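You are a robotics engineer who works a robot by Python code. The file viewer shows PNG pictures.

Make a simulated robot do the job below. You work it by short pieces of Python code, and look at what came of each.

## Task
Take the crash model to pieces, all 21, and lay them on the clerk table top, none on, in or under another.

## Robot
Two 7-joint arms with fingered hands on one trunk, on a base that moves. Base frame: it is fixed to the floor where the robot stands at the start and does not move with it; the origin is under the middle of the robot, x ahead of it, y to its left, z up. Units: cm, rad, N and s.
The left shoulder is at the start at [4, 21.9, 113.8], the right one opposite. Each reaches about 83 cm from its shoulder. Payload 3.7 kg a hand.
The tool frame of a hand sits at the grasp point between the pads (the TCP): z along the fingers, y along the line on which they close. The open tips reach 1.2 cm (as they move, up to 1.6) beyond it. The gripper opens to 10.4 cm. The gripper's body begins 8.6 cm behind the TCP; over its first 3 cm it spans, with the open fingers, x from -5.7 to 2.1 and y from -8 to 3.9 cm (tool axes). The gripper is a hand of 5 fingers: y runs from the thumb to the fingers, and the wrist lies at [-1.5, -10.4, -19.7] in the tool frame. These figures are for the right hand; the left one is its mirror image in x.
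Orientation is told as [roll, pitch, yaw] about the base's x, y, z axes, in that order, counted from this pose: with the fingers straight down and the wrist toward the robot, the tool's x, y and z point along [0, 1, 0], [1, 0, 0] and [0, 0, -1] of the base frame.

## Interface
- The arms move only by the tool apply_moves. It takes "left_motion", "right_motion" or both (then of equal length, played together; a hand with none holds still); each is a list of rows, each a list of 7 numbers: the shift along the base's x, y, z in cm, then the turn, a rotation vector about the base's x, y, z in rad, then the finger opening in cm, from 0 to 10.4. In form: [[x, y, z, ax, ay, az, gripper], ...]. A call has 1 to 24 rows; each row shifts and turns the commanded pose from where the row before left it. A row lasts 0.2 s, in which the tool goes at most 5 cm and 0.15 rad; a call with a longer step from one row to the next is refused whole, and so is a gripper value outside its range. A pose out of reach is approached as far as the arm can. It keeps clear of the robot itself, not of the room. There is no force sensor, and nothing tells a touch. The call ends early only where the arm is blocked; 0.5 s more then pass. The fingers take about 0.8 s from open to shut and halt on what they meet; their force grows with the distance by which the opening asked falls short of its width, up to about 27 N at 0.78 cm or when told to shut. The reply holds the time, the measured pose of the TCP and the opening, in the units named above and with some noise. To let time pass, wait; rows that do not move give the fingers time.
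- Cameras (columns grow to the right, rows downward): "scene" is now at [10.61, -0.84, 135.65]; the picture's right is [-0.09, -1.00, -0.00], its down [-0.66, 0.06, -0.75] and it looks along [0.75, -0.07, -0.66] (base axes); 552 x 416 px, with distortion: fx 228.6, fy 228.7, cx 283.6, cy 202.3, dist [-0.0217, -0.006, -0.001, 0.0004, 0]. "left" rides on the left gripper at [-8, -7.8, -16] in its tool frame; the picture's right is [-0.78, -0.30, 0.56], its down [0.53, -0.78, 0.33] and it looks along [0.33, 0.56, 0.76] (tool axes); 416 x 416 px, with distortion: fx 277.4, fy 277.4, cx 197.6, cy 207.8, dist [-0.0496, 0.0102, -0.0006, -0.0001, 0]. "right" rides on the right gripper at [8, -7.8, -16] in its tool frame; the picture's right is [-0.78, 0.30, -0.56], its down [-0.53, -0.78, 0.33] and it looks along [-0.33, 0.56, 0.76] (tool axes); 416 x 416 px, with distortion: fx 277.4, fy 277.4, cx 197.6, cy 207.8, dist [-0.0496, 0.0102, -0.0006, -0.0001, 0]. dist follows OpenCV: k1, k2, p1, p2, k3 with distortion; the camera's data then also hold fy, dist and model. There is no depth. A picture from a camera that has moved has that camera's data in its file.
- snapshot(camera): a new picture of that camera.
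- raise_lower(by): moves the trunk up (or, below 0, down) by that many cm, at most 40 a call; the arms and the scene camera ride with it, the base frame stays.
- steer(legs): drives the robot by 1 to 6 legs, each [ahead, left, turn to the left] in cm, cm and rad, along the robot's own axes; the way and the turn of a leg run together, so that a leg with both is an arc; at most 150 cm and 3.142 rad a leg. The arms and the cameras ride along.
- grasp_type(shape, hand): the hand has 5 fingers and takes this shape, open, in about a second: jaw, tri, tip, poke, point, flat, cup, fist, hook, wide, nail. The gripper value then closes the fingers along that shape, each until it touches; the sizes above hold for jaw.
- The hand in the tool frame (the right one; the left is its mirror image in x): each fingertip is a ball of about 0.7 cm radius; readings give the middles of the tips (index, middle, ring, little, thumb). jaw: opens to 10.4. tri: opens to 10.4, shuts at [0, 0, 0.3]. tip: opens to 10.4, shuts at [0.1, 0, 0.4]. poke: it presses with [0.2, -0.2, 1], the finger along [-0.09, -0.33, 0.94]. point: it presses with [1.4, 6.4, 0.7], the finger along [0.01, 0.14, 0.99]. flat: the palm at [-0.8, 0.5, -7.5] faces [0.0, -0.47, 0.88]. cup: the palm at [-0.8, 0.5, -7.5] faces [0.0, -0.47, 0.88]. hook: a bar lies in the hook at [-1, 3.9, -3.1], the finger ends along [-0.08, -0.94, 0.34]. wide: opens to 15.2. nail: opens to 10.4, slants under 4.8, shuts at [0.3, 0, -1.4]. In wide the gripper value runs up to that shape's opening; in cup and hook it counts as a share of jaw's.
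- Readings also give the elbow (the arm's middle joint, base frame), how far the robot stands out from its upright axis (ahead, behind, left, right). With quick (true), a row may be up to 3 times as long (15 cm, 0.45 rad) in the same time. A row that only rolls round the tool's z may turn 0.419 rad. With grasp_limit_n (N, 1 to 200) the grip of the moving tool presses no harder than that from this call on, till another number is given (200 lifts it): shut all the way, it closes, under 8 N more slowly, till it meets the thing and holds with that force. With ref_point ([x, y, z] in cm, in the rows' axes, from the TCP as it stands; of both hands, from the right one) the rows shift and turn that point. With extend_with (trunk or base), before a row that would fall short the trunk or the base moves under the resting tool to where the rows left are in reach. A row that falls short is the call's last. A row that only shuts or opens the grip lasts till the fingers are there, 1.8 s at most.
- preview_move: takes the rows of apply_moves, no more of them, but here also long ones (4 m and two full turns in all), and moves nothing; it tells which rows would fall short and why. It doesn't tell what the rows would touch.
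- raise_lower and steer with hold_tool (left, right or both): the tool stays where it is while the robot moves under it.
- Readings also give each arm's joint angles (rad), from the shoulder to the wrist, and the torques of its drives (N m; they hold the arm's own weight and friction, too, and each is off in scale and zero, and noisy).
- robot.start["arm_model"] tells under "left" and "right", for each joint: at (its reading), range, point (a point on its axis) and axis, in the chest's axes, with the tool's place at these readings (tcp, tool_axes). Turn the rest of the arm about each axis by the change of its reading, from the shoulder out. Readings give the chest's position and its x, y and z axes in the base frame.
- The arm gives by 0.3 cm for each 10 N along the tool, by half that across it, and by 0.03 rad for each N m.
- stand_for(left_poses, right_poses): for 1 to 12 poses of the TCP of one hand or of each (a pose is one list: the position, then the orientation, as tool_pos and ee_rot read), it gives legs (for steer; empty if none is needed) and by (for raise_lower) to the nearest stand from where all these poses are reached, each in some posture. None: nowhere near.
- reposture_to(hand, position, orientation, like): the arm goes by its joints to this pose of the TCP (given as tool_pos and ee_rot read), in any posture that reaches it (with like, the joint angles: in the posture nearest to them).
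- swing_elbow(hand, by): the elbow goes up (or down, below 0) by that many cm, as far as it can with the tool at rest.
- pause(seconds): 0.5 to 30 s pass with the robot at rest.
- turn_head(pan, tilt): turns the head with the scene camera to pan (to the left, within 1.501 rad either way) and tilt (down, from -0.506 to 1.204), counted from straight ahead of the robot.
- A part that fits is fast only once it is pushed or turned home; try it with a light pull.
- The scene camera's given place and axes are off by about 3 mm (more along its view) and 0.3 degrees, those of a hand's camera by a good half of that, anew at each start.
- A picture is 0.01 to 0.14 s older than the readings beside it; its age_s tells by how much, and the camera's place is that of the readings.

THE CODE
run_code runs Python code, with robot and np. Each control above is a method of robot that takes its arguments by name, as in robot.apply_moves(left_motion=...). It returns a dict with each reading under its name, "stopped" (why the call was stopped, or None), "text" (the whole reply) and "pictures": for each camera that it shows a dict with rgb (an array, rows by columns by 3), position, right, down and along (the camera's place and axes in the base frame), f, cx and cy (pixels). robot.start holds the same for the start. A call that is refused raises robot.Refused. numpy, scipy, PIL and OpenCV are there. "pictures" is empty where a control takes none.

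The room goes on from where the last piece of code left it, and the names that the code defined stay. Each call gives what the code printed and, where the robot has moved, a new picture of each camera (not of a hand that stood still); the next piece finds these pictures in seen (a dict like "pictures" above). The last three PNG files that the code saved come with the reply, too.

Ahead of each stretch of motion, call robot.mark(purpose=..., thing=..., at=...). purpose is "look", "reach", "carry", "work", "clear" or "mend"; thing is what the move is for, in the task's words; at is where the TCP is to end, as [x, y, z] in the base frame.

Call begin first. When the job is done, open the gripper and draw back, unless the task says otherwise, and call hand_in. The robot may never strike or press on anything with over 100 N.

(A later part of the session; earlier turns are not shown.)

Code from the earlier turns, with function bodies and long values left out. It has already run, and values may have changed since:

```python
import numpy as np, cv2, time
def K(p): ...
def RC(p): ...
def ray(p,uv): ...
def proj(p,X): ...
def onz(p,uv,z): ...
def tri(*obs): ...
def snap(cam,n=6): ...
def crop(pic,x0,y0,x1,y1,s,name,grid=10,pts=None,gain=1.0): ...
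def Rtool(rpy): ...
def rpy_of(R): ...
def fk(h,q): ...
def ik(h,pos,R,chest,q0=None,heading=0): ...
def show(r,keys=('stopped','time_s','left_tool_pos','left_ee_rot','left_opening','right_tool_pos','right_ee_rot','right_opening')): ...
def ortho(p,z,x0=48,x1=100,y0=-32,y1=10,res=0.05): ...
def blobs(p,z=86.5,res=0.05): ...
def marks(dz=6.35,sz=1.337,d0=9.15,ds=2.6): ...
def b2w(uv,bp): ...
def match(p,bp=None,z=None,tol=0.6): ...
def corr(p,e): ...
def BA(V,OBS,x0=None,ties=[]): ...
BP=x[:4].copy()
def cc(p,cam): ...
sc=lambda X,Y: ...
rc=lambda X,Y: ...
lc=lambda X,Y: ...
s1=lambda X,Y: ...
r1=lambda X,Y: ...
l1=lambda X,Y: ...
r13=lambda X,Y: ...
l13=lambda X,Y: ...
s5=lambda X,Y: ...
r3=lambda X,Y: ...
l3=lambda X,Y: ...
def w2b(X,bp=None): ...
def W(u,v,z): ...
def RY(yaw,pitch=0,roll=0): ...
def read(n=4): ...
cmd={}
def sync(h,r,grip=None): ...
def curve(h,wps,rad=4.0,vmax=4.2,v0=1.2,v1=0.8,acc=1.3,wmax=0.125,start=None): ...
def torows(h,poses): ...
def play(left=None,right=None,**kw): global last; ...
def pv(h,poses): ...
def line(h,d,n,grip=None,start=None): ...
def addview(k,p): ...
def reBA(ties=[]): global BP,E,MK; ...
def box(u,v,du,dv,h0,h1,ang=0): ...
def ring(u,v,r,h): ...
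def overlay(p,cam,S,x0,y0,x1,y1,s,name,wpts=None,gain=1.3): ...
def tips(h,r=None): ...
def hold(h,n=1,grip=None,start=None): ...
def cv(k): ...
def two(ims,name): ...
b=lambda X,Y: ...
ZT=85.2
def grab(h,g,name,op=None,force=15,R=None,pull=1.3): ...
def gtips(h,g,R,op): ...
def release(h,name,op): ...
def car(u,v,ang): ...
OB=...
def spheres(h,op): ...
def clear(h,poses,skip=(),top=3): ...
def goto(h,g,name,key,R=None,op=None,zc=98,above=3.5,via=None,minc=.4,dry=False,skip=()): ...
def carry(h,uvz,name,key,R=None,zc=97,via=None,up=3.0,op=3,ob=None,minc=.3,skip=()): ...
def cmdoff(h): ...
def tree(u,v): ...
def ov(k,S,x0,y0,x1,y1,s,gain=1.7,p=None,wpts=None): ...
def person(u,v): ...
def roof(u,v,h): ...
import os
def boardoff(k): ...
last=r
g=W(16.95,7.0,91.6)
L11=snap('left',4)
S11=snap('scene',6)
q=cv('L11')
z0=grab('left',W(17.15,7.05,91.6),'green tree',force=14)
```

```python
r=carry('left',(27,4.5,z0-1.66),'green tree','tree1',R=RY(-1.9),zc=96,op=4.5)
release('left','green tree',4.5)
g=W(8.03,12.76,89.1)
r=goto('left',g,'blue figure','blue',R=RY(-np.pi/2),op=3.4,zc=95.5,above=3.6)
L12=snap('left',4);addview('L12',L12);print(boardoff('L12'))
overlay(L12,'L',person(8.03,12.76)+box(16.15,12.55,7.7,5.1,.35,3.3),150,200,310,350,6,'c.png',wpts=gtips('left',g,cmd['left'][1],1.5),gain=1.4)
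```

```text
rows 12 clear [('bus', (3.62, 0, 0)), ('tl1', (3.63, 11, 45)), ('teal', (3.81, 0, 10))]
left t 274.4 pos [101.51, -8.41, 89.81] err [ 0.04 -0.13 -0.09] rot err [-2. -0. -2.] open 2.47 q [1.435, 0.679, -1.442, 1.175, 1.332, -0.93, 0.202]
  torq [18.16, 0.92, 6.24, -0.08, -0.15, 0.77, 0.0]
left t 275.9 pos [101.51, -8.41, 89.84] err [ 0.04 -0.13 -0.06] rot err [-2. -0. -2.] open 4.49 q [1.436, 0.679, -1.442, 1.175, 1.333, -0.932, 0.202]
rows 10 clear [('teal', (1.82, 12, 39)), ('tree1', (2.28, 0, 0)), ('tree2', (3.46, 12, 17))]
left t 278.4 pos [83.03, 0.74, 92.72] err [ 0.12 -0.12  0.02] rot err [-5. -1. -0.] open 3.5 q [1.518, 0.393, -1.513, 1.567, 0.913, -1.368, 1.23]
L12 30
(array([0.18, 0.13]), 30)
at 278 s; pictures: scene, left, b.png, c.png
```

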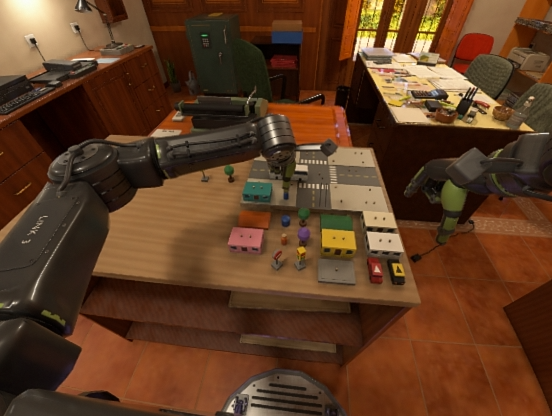

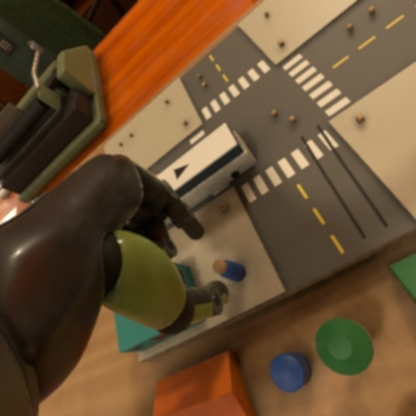

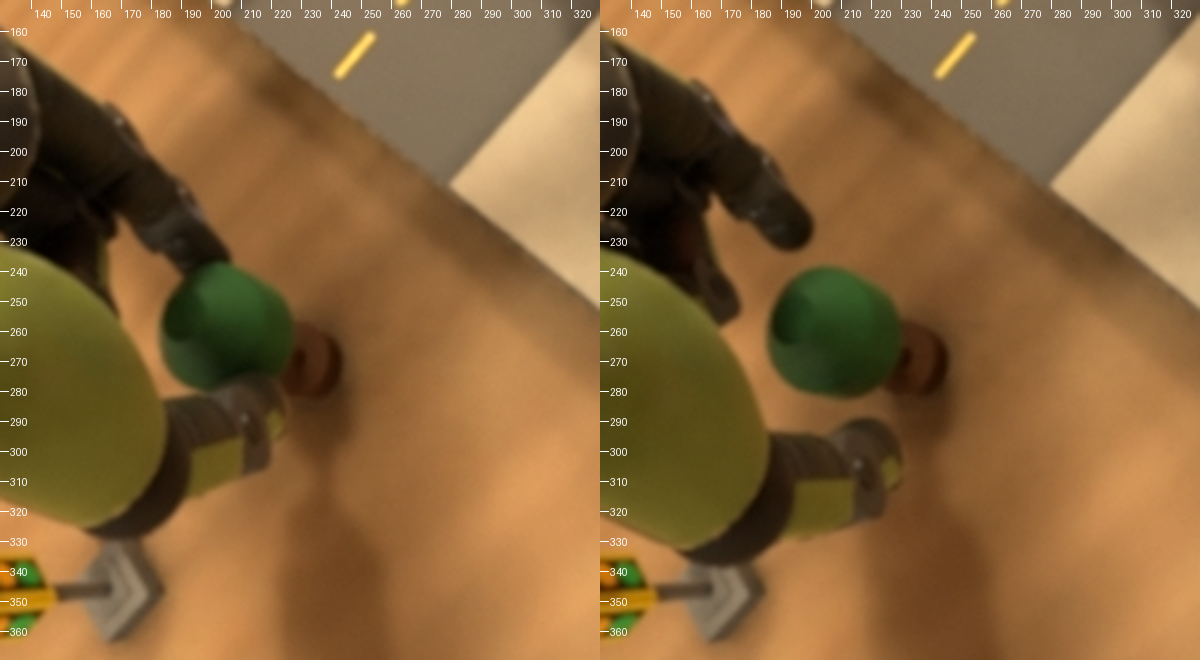

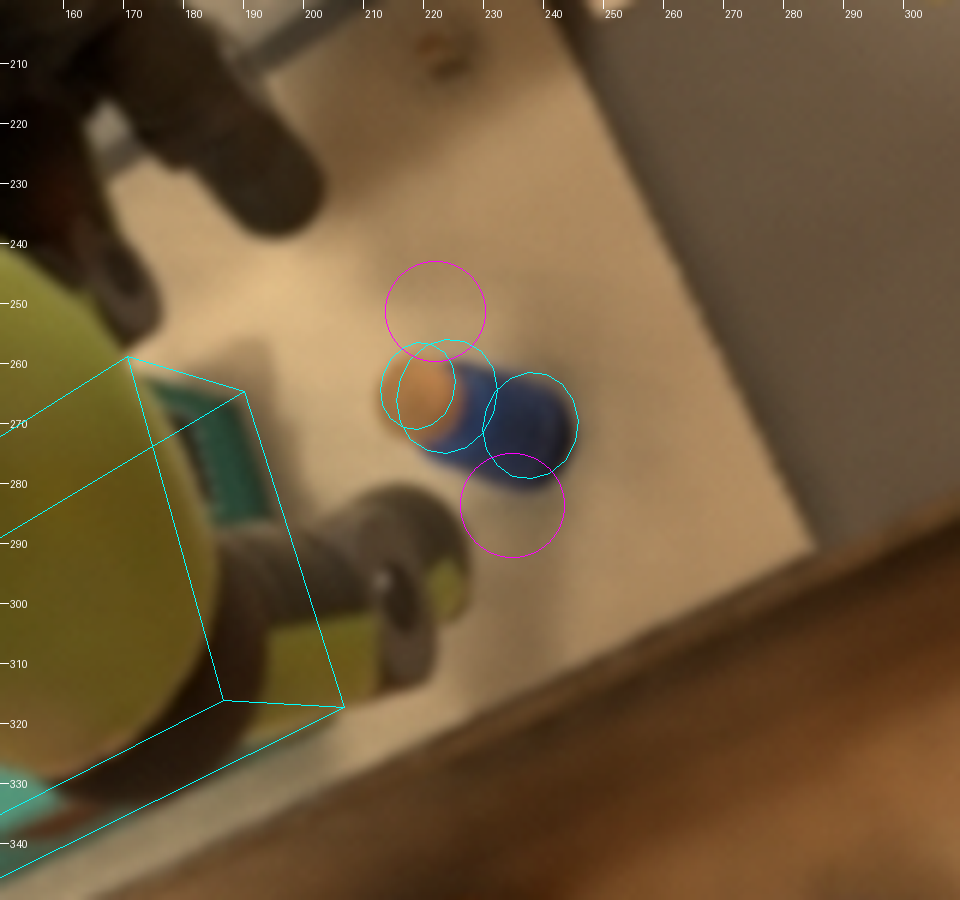

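```python
z0=grab('left',W(8.1,12.93,89.1),'blue figure',force=10)
```

```text
left t 279.3 pos [82.98, 1.1, 89.04] err [-0.01  0.07 -0.06] rot err [-0. -3.  3.] open 3.5 q [1.44, 0.389, -1.546, 1.559, 0.836, -1.316, 1.265]
left t 281.2 pos [82.94, 0.96, 89.13] err [-0.05 -0.07  0.03] rot err [-3. -2. -0.] open 1.0 q [1.44, 0.389, -1.546, 1.557, 0.833, -1.314, 1.264]
  tips [-0.21, 1.1, 0.36] [-0.06, -1.37, 0.28] [16.49, -0.2, 5.8, 0.8, -0.22, 0.09, -0.02]
left t 282.3 pos [82.88, 1.05, 90.51] err [-0.11  0.02  0.11] rot err [-1. -4. -0.] open 0.96 q [1.457, 0.391, -1.531, 1.564, 0.853, -1.335, 1.253]
  tips [-0.24, 1.0, 0.38] [-0.06, -1.37, 0.28] [17.56, -0.37, 6.46, -0.36, -0.65, 0.27, -0.01]
at 282 s; pictures: scene, left, a.png
```

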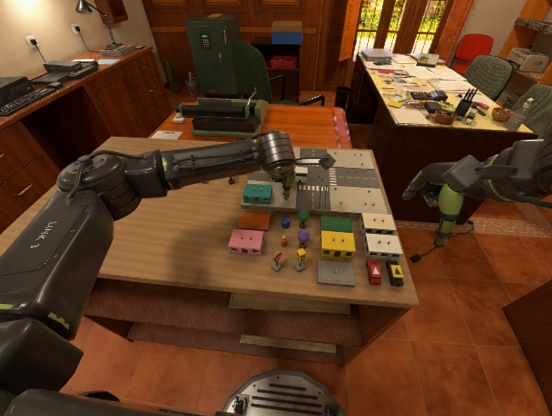

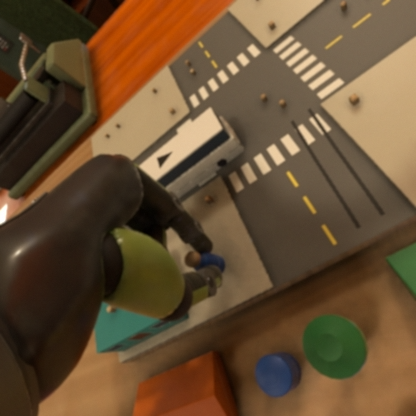

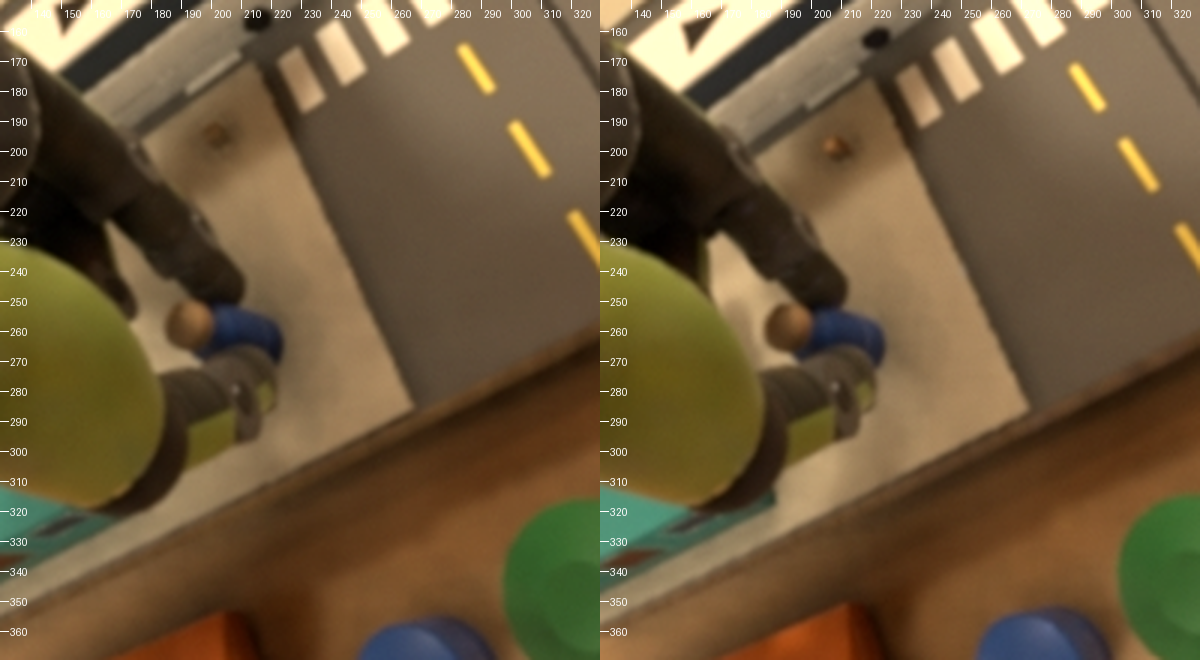

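```python
r=carry('left',(36.5,14,z0-1.72),'blue figure','blue',R=RY(-np.pi/2),zc=95,op=3.0)
release('left','blue figure',3.0)
g=W(16.25,12.65,89.45)
r=goto('left',g,'teal house','teal',R=RY(-np.pi/2),op=7.2,zc=95,above=3.8)
L13=snap('left',4);addview('L13',L13);print(boardoff('L13'))
overlay(L13,'L',box(16.25,12.6,7.7,5.1,.35,3.3),130,180,330,370,5,'c.png',wpts=gtips('left',g,cmd['left'][1],5.1),gain=1.4)
```

```text
rows 12 clear [('teal', (3.55, 3, 0)), ('tl1', (3.8, 10, 4)), ('tree2', (4.56, 0, 10))]
left t 285.7 pos [111.34, 0.82, 87.36] err [-0.07  0.05 -0.05] rot err [-1.  0.  1.] open 0.96 q [1.358, 1.068, -1.494, 1.655, 1.033, -0.955, 0.75]
  torq [13.3, 1.37, 6.8, 0.18, -0.47, 0.54, 0.03]
left t 287.2 pos [111.35, 0.83, 87.35] err [-0.06  0.06 -0.06] rot err [-1.  0.  1.] open 2.9 q [1.358, 1.068, -1.494, 1.655, 1.033, -0.955, 0.75]
rows 10 clear [('oroof', (1.09, 12, 10)), ('blue', (2.1, 0, 0)), ('bus', (4.03, 12, 2))]
left t 290.4 pos [91.3, 0.34, 93.28] err [ 0.18 -0.03  0.03] rot err [-1. -2.  1.] open 7.37 q [1.496, 0.616, -1.485, 1.667, 0.939, -1.307, 1.117]
L13 24
(array([ 0.11, -0.01]), 24)
at 290 s; pictures: scene, left, b.png, c.png
```

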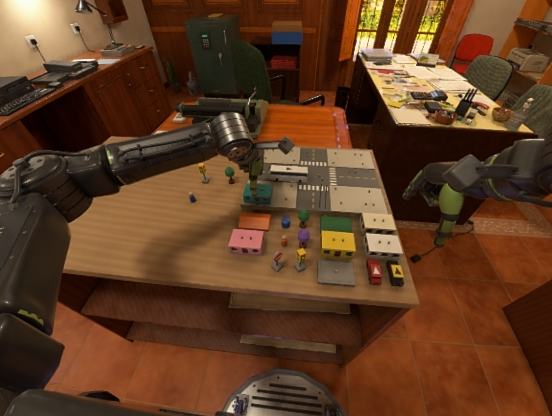

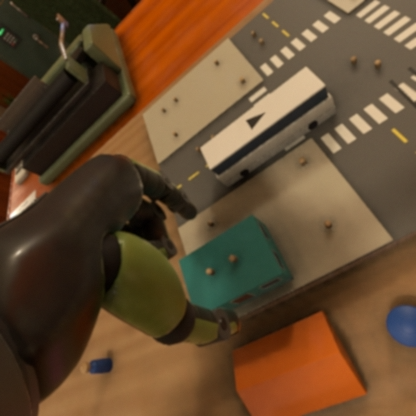

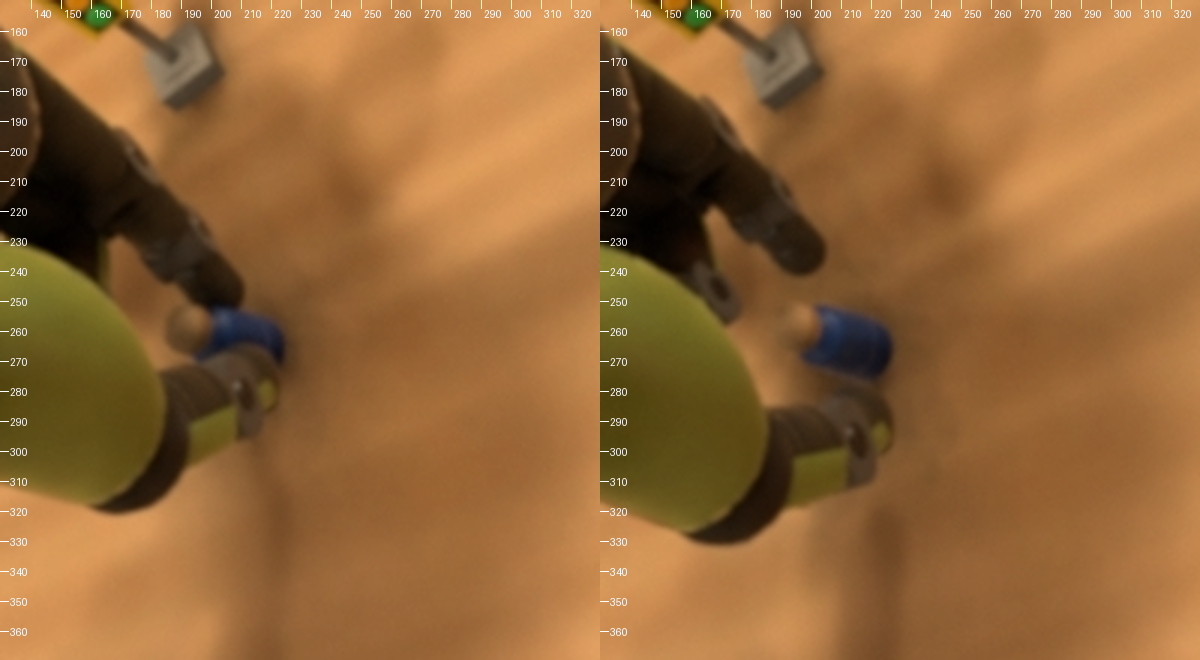

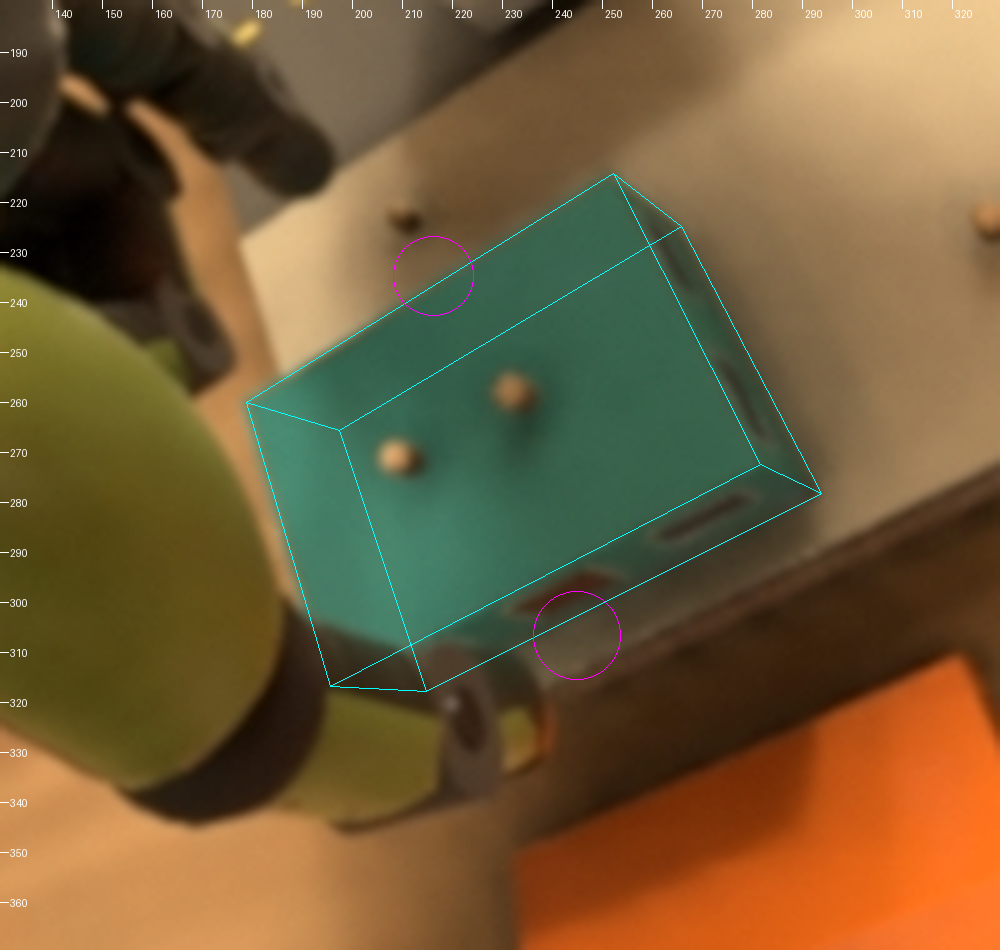

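```python
z0=grab('left',W(16.2,12.65,89.4),'teal house',force=18)
```

```text
left t 291.4 pos [91.18, 0.45, 89.44] err [0.11 0.08 0.04] rot err [-1. -2.  1.] open 7.37 q [1.421, 0.609, -1.518, 1.651, 0.862, -1.244, 1.152]
left t 293.1 pos [91.19, 0.41, 89.43] err [0.12 0.04 0.03] rot err [-1. -2.  1.] open 4.65 q [1.421, 0.609, -1.518, 1.649, 0.862, -1.244, 1.15]
  tips [0.03, 3.13, 0.42] [0.03, -3.14, 0.33] [16.61, 0.34, 6.73, 0.17, -0.69, 0.38, 0.01]
left t 294.2 pos [90.94, 0.28, 90.65] err [-0.13 -0.09 -0.05] rot err [-0. -2.  1.] open 4.38 q [1.438, 0.607, -1.504, 1.653, 0.881, -1.265, 1.14]
  tips [0.01, 2.96, 0.35] [0.03, -3.14, 0.33] [17.4, -0.29, 6.95, -0.02, -0.69, 0.41, -0.02]
at 294 s; pictures: scene, left, a.png
```

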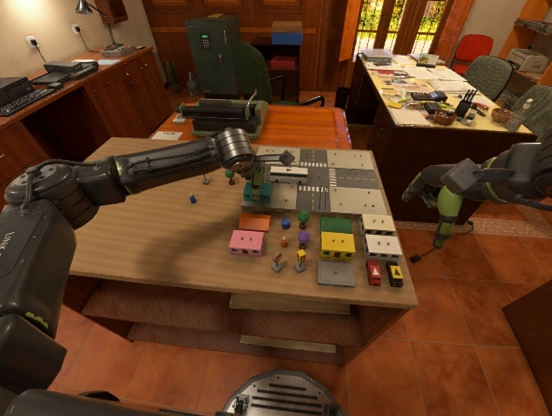

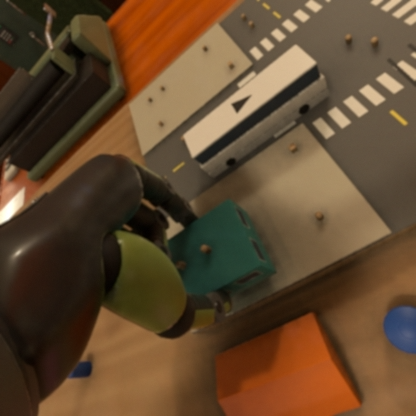

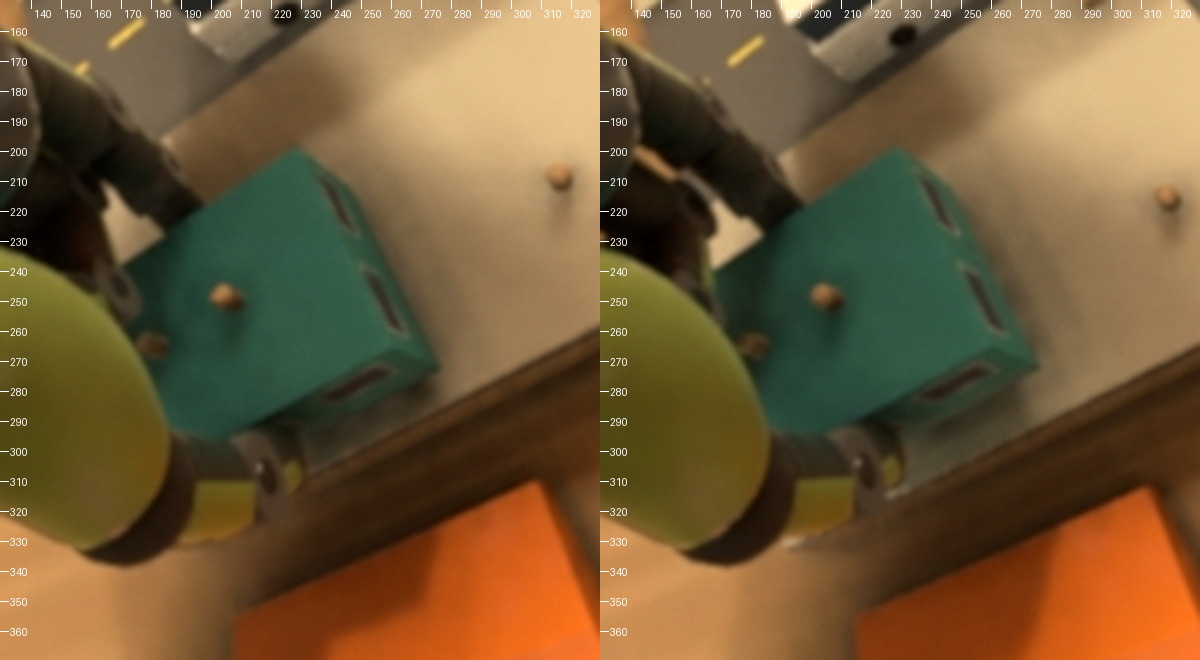

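```python
r=carry('left',(27.8,14.5,z0-1.72),'teal house','teal',R=RY(-np.pi/2),zc=92.5,op=6.8,up=2)
release('left','teal house',6.8)
g=W(8.0,2.6,90.2)
r=goto('left',g,'bus','bus',R=RY(-np.pi/2),op=5.2,zc=95.5,above=3.6,via=[W(17,10,95.5)])
L14=snap('left',4);addview('L14',L14);print(boardoff('L14'))
S=box(8.0,2.55,12.0,3.2,.4,2.6)+box(8.0,2.55,11.7,2.95,2.6,3.85)
overlay(L14,'L',S,130,170,330,370,5,'c.png',wpts=gtips('left',g,cmd['left'][1],3.0),gain=1.4)
two([crop(L13,190,60,345,195,5,None,gain=1.3),ov('L13',S,190,60,345,195,5,gain=1.3)],'a.png');os.remove('tmp.png')
```

```text
rows 7 clear [('tree1', (3.55, 2, 0)), ('blue', (3.61, 6, 49)), ('oroof', (3.91, 0, 10))]
left t 296.6 pos [102.76, 1.55, 87.54] err [ 0.02 -0.12 -0.17] rot err [-1.  1.  1.] open 4.38 q [1.332, 0.915, -1.478, 1.744, 0.883, -1.093, 0.983]
  torq [14.71, 1.11, 6.99, -0.02, -0.66, 0.42, 0.04]
left t 297.9 pos [102.77, 1.55, 87.56] err [ 0.03 -0.12 -0.15] rot err [-1.  1.  1.] open 7.12 q [1.332, 0.915, -1.478, 1.744, 0.883, -1.093, 0.983]
rows 10 clear [('teal', (3.38, 0, 0)), ('tree1', (3.9, 0, 0)), ('tl1', (7.08, 0, 39))]
left t 300.4 pos [82.08, -9.32, 93.72] err [-0.33 -0.03 -0.08] rot err [ 1. -1.  1.] open 5.19 q [1.497, 0.168, -1.433, 0.972, 0.955, -1.194, 0.88]
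L14 27
(array([0.17, 0.01]), 27)
at 300 s; pictures: scene, left, b.png, c.png, a.png
```

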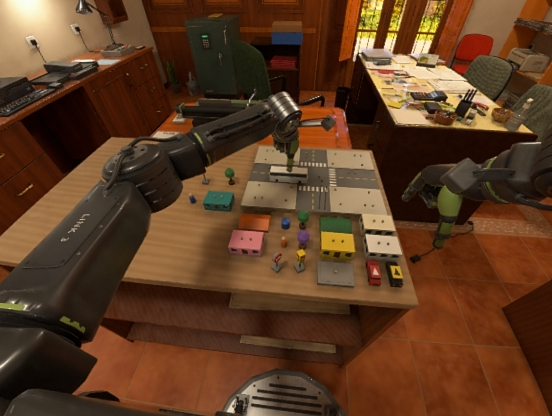

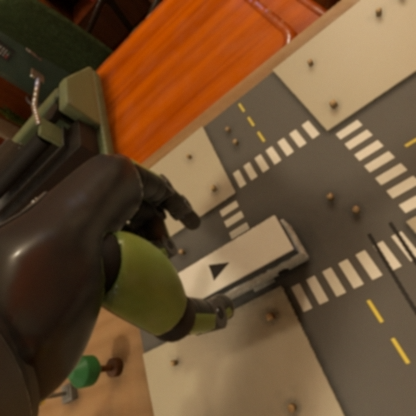

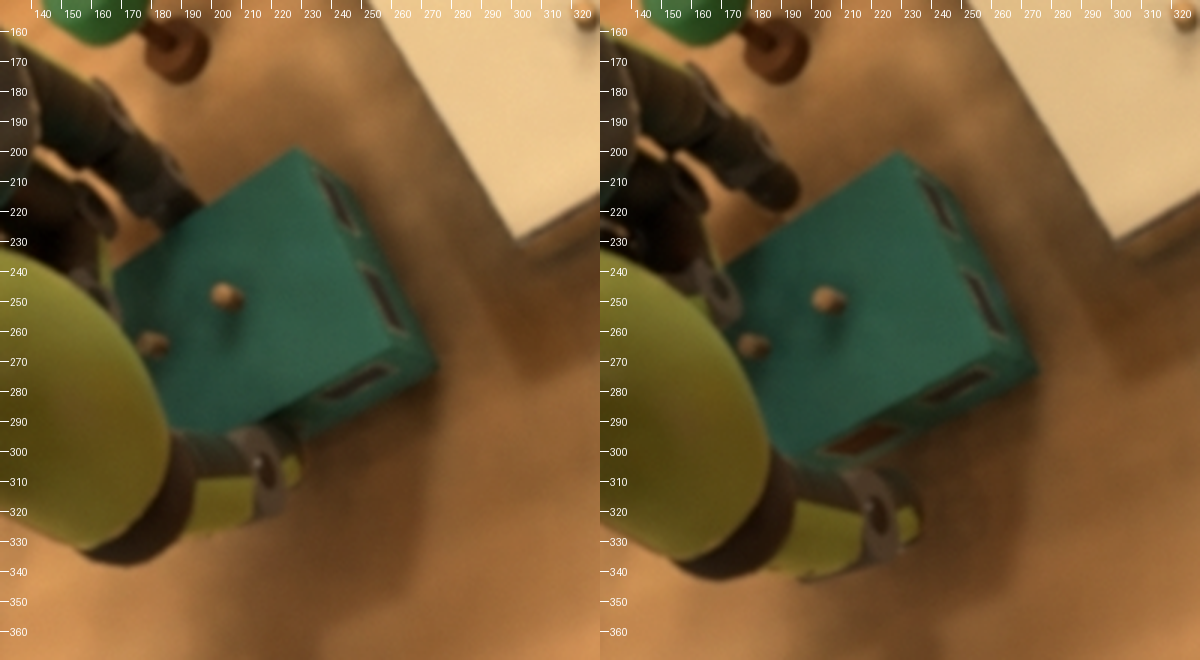

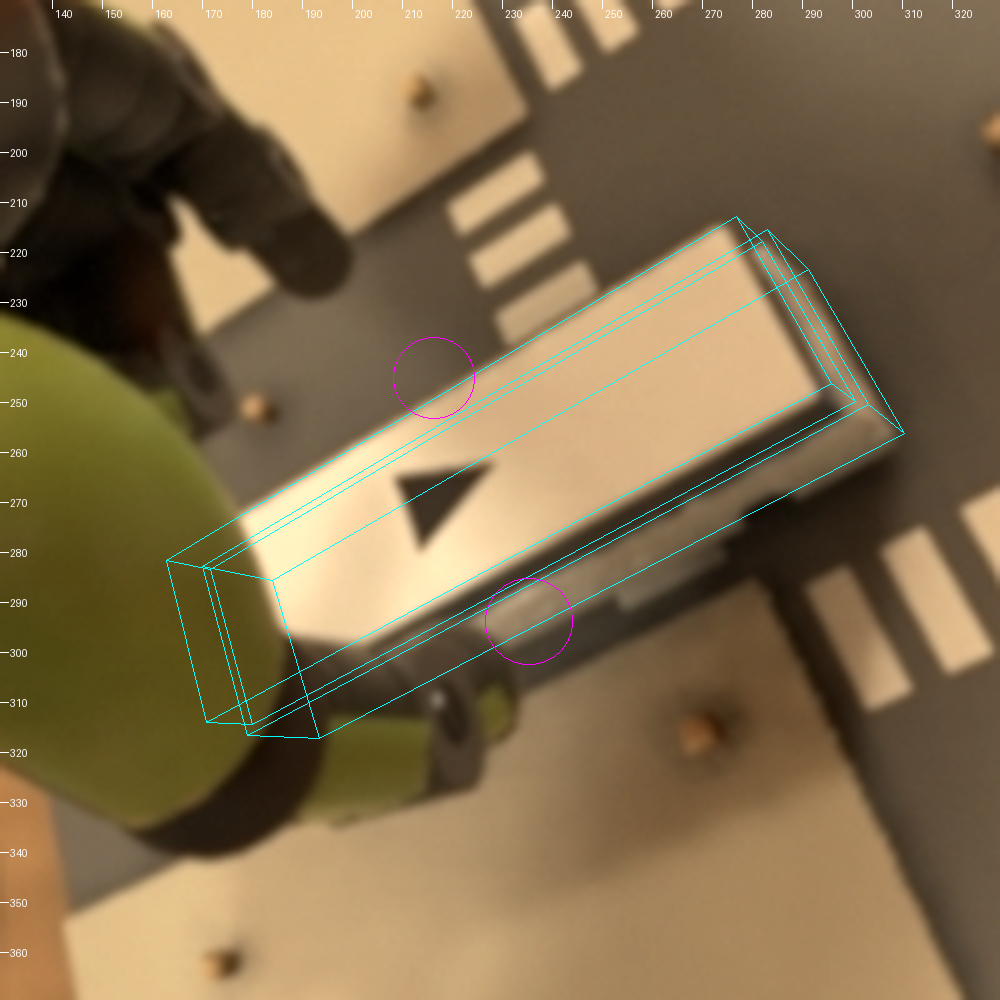

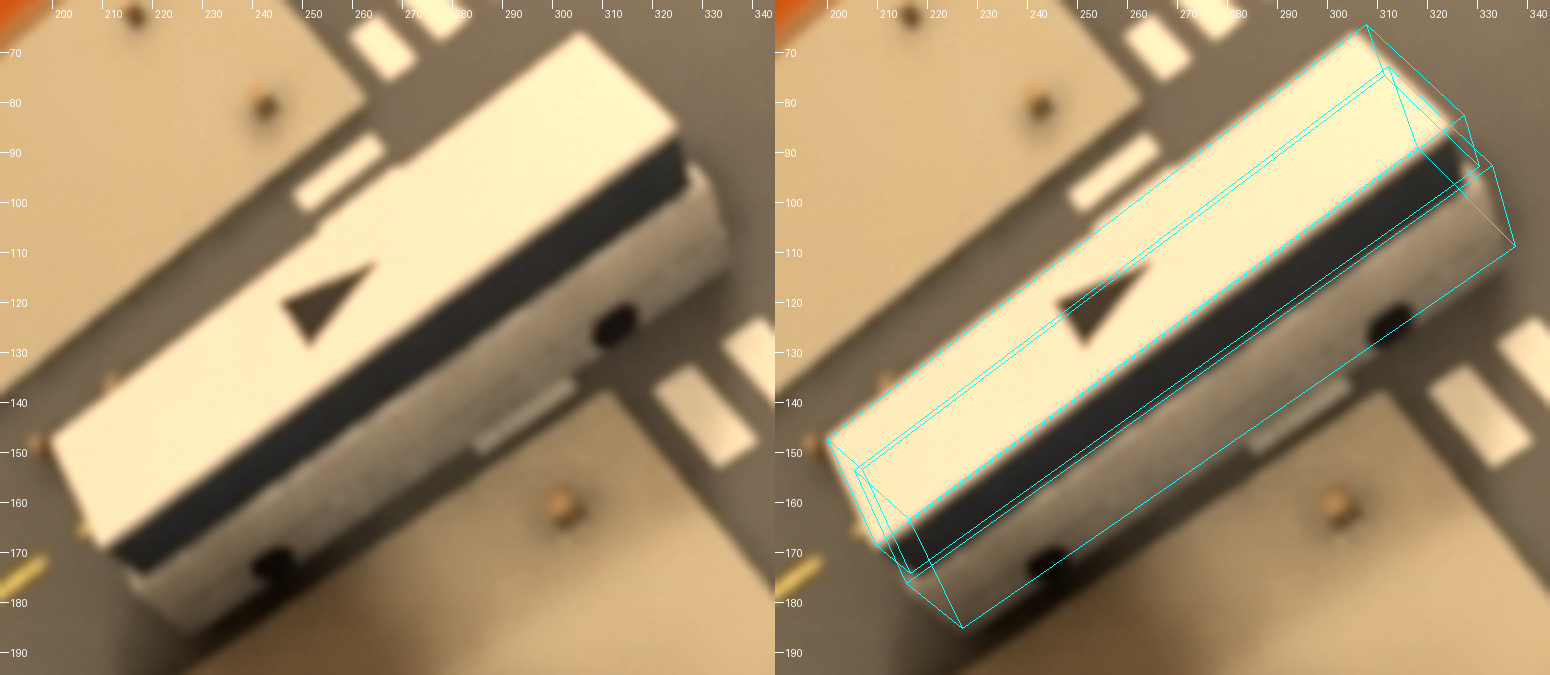

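```python
z0=grab('left',W(8.3,2.6,90.2),'bus',force=20)
crop(snap('scene',6),230,140,350,215,9,'b.png',gain=1.3)
```

```text
left t 302.1 pos [82.64, -9.37, 90.09] err [-0.07 -0.07 -0.11] rot err [-1. -1.  1.] open 5.19 q [1.435, 0.178, -1.443, 0.97, 0.911, -1.14, 0.897]
left t 303.8 pos [82.66, -9.36, 90.04] err [-0.05 -0.06 -0.16] rot err [-2. -2.  2.] open 2.92 q [1.435, 0.178, -1.445, 0.97, 0.911, -1.138, 0.897]
  tips [0.04, 1.95, 0.29] [0.02, -1.88, 0.3] [20.15, -0.92, 5.26, 0.22, -0.59, 0.66, 0.0]
left t 304.9 pos [82.56, -9.42, 91.42] err [-0.15 -0.12 -0.08] rot err [-2. -2.  2.] open 2.66 q [1.454, 0.176, -1.431, 0.97, 0.922, -1.161, 0.883]
  tips [-0.18, 2.02, 0.31] [0.01, -1.99, 0.13] [20.62, -0.77, 5.2, 0.29, -0.57, 0.62, -0.01]
at 305 s; pictures: scene, left, a.png, b.png
```

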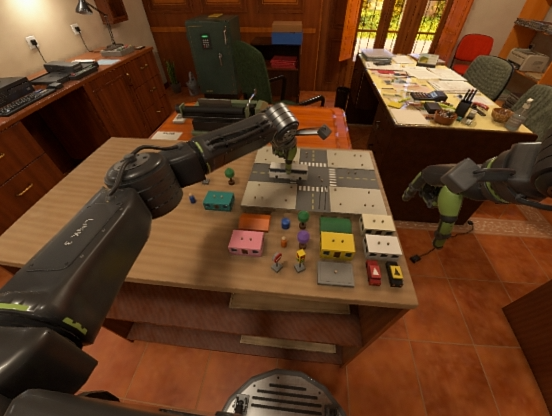

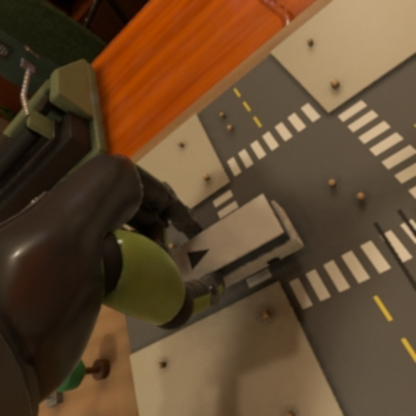

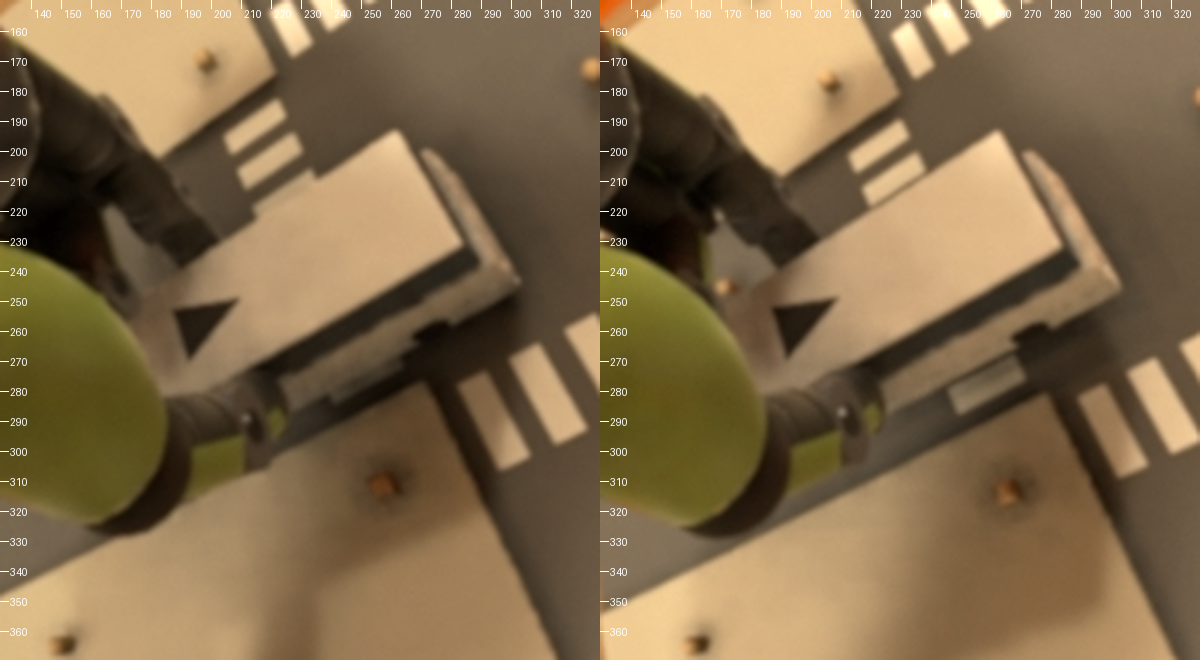

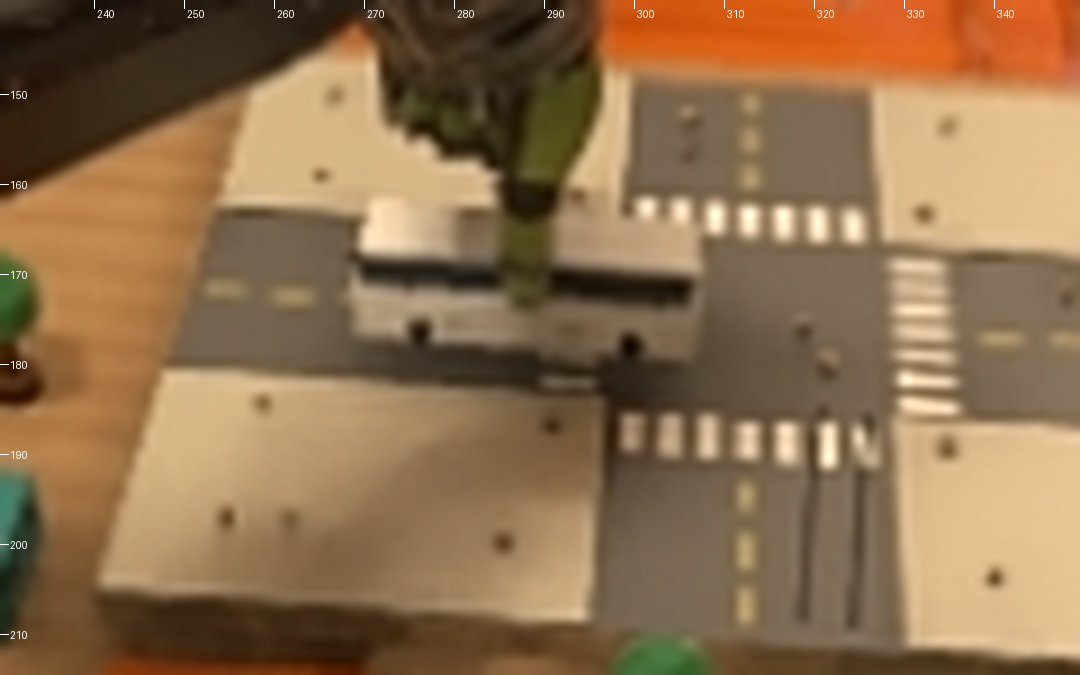

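```python
r=carry('left',(30.5,24,z0-1.36),'bus','bus',R=RY(-np.pi/2),zc=94.5,op=5.0)
release('left','bus',5.0)
pk=W(42,30,103)
ps=curve('left',[(cmd['left'][0]+[0,0,7],None,None),(pk,RY(-2.1),10.4)],rad=[4],v0=1.3)
print(pv('left',ps),clear('left',ps[1:]))
robot.mark(purpose='clear',thing='bus',at=pk.tolist())
r=play(left=ps)
S12=snap('scene',12);R12=snap('right',6);L15=snap('left',6)
crop(S12,160,135,430,300,6,'a.png',gain=1.3)
crop(R12,0,0,280,390,3,'b.png',gain=1.5,grid=20)
crop(L15,100,0,416,416,3,'c.png',gain=1.4,grid=20)
```

```text
rows 12 clear [('teal', (2.97, 11, 1)), ('board', (5.73, 0, 0)), ('oroof', (6.06, 4, 10))]
left t 308.5 pos [105.71, 10.92, 88.78] err [-0.17 -0.12  0.1 ] rot err [-1.  0. -0.] open 2.65 q [1.326, 1.19, -1.48, 2.128, 0.857, -1.152, 1.086]
  torq [11.19, 1.36, 6.84, -0.14, -0.59, 0.36, -0.04]
left t 310.0 pos [105.72, 10.9, 88.78] err [-0.16 -0.14  0.1 ] rot err [-1.  0. -0.] open 5.06 q [1.326, 1.189, -1.48, 2.126, 0.859, -1.152, 1.084]
every row is in reach
left fingertips at the last pose, as now bent (base frame): [[115.9, 13.7, 102.5], [118.6, 16.3, 107.6], [120.1, 15.7, 108.5], [121.2, 15.1, 109.2], [119.4, 19.2, 102.6]] [('bus', (3.51, 0, 0)), ('teal', (5.24, 0, 0)), ('blue', (8.2, 0, 0))]
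left t 312.8 pos [117.6, 16.51, 102.87] err [-0.05  0.02 -0.13] rot err [ 0.  6. -1.] open 9.65 q [1.52, 1.587, -1.223, 1.958, 1.777, -1.203, -0.14]
at 314 s; pictures: scene, left, a.png, b.png, c.png
```

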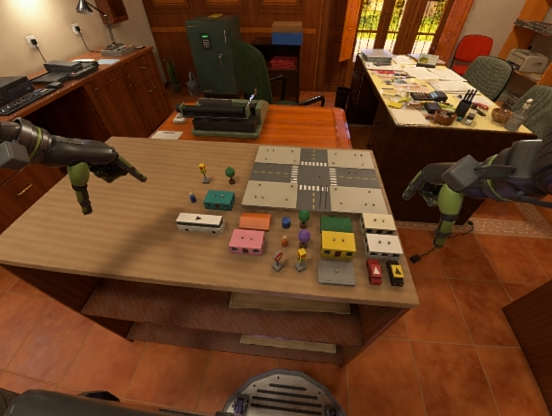

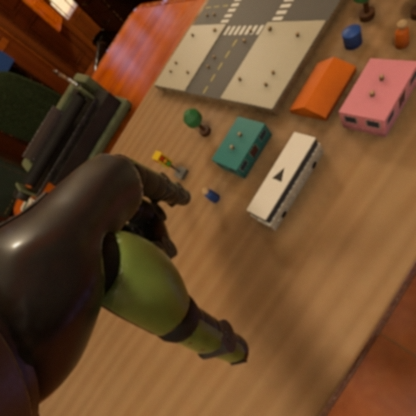

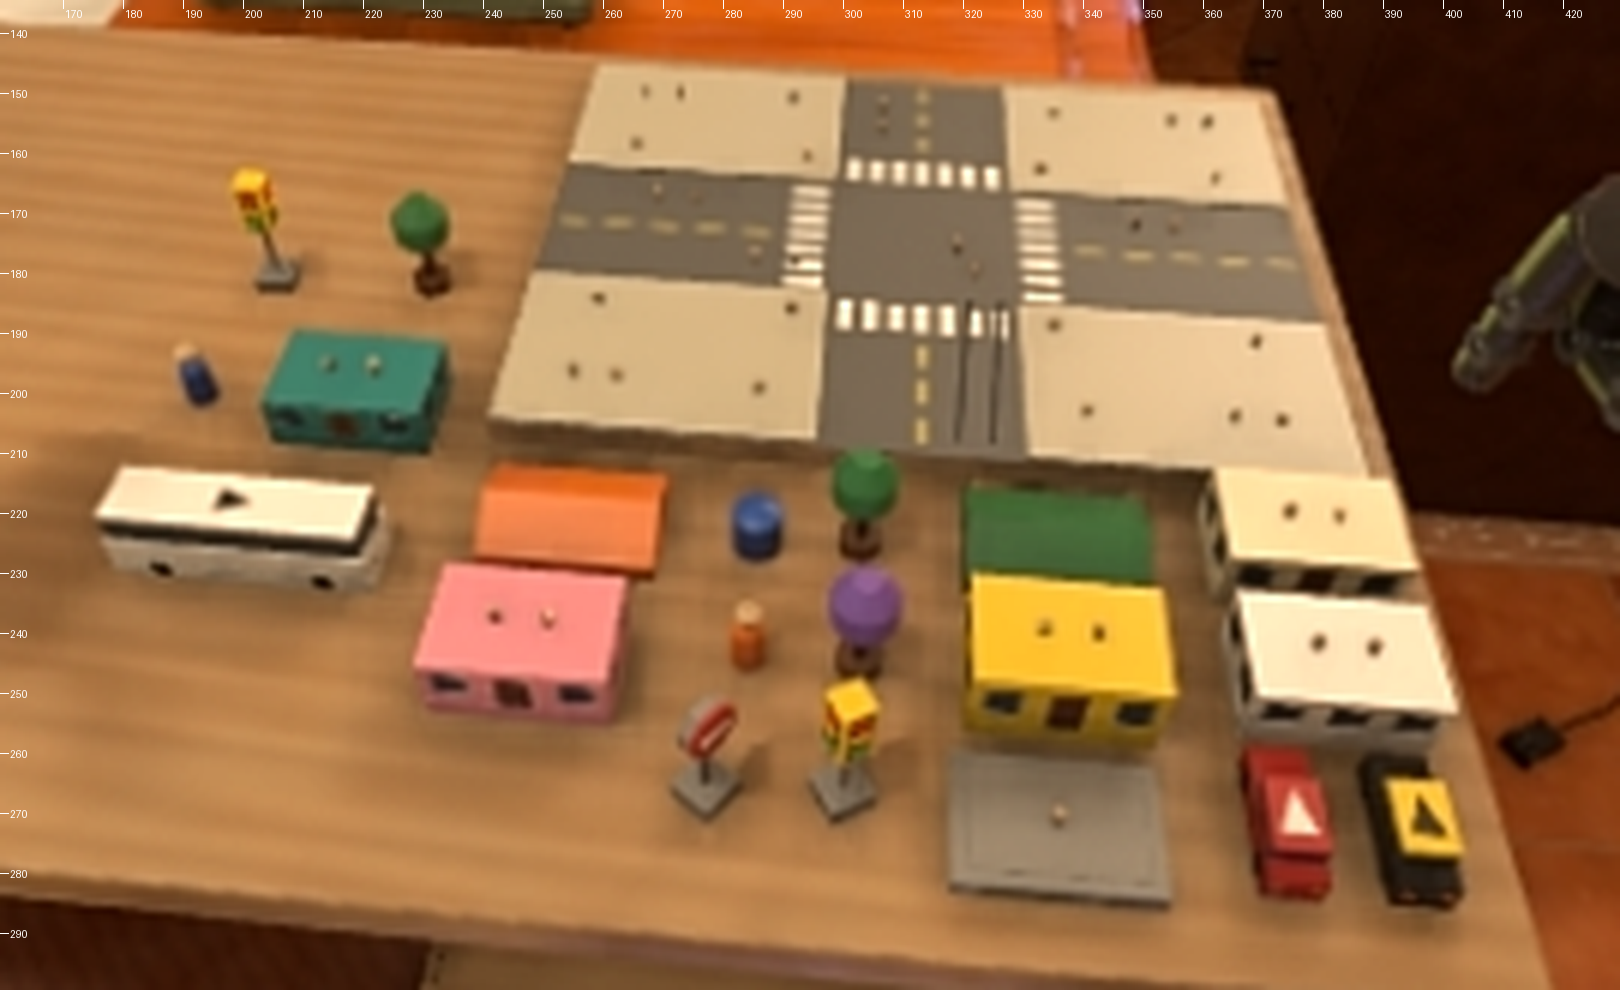

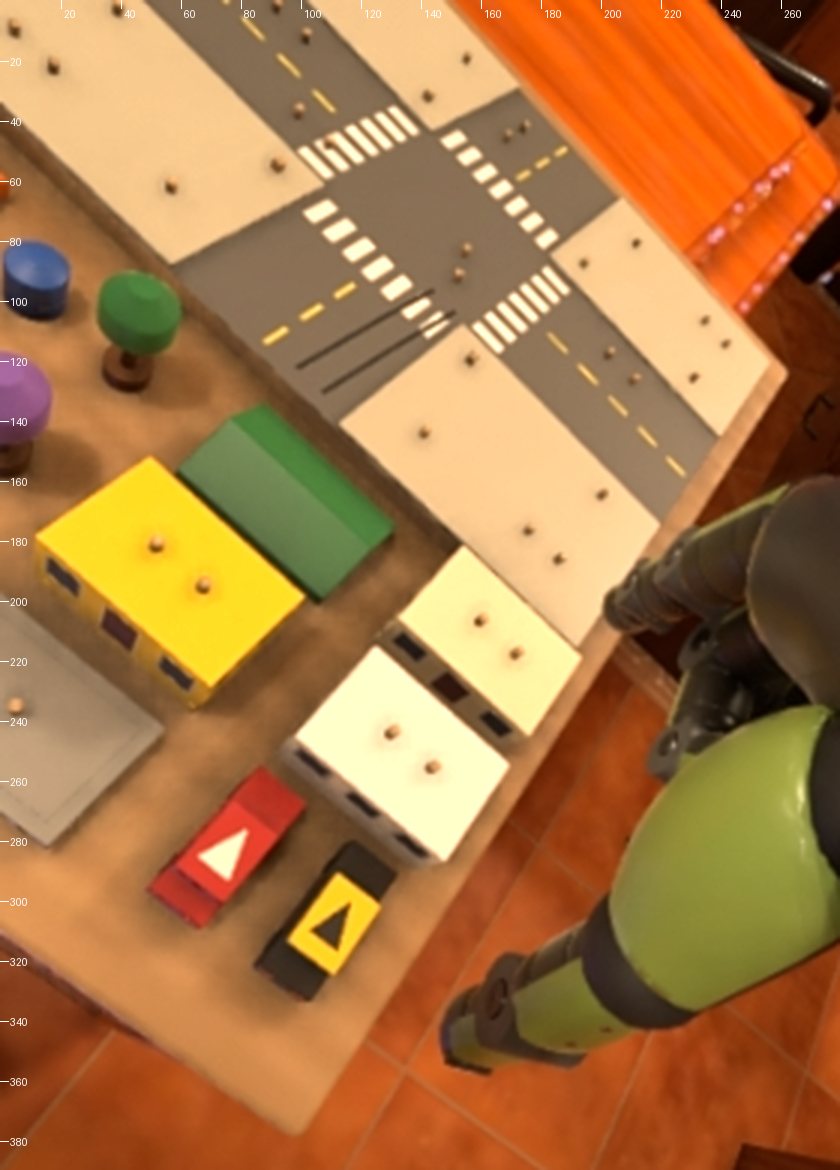

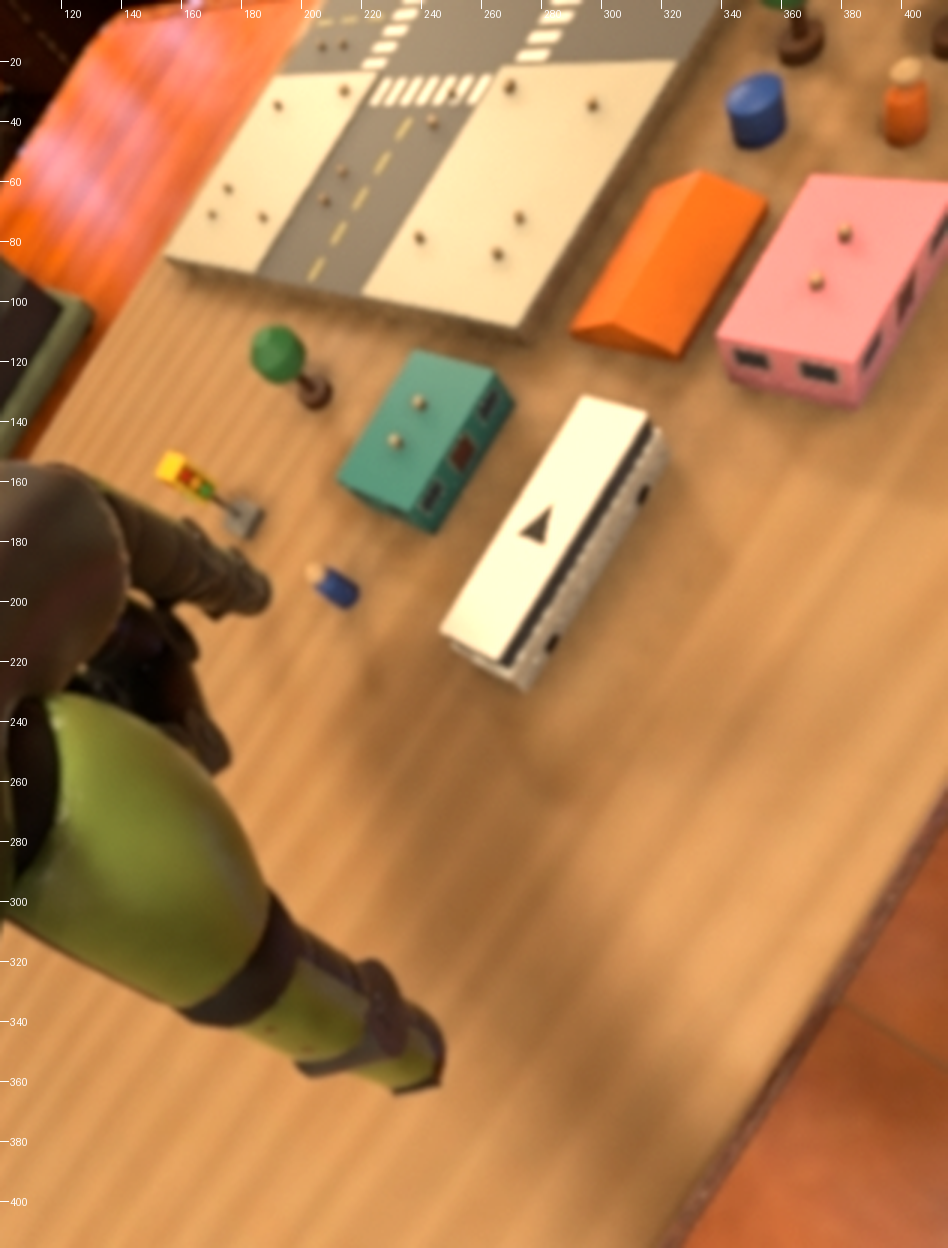

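```python
S=[];PL={}
for k,(u,v,du,dv,zt,a) in OB.items():
    S+=box(u,v,du,dv,ZT-BP[2],ZT-BP[2],a)
    c,s=np.cos(a),np.sin(a);PL[k]=(u,v,abs(c)*du+abs(s)*dv,abs(s)*du+abs(c)*dv)
overlay(S12,'S',S,160,135,430,300,6,'a.png')
ks=list(PL);G=[]
for i,a in enumerate(ks):
    for b in ks[i+1:]:
        A,Bq=PL[a],PL[b];G.append((round(float(np.hypot(max(abs(A[0]-Bq[0])-(A[2]+Bq[2])/2,0),max(abs(A[1]-Bq[1])-(A[3]+Bq[3])/2,0))),2),a,b))
print(len(ks),sorted(G)[:6])
print('edge margins',sorted((round(min(p[0]-p[2]/2+22.95,39.3-p[1]-p[3]/2),2),k) for k,p in PL.items())[:5])
addview('S12',S12);print('board offset',boardoff('S12'))
show(last)
```

```text
21 [(1.35, 'cream2', 'red'), (1.35, 'cream2', 'taxi'), (1.4, 'board', 'cream1'), (1.5, 'yellow', 'gray'), (1.6, 'cream1', 'cream2'), (1.6, 'yellow', 'green')]
edge margins [(np.float64(2.15), 'board'), (np.float64(2.2), 'cream2'), (np.float64(2.3), 'cream1'), (np.float64(2.55), 'gray'), (np.float64(3.1), 'red')]
S12 27
board offset (array([0.06, 0.11]), 27)
stopped None
time_s 312.8
left_tool_pos [117.6, 16.51, 102.87]
left_ee_rot [-0.005, -0.003, -2.148]
left_opening 9.65
right_tool_pos [58.33, 20.71, 103.95]
right_ee_rot [0.006, -0.001, -1.416]
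right_opening 9.27
at 314 s; pictures: a.png
```

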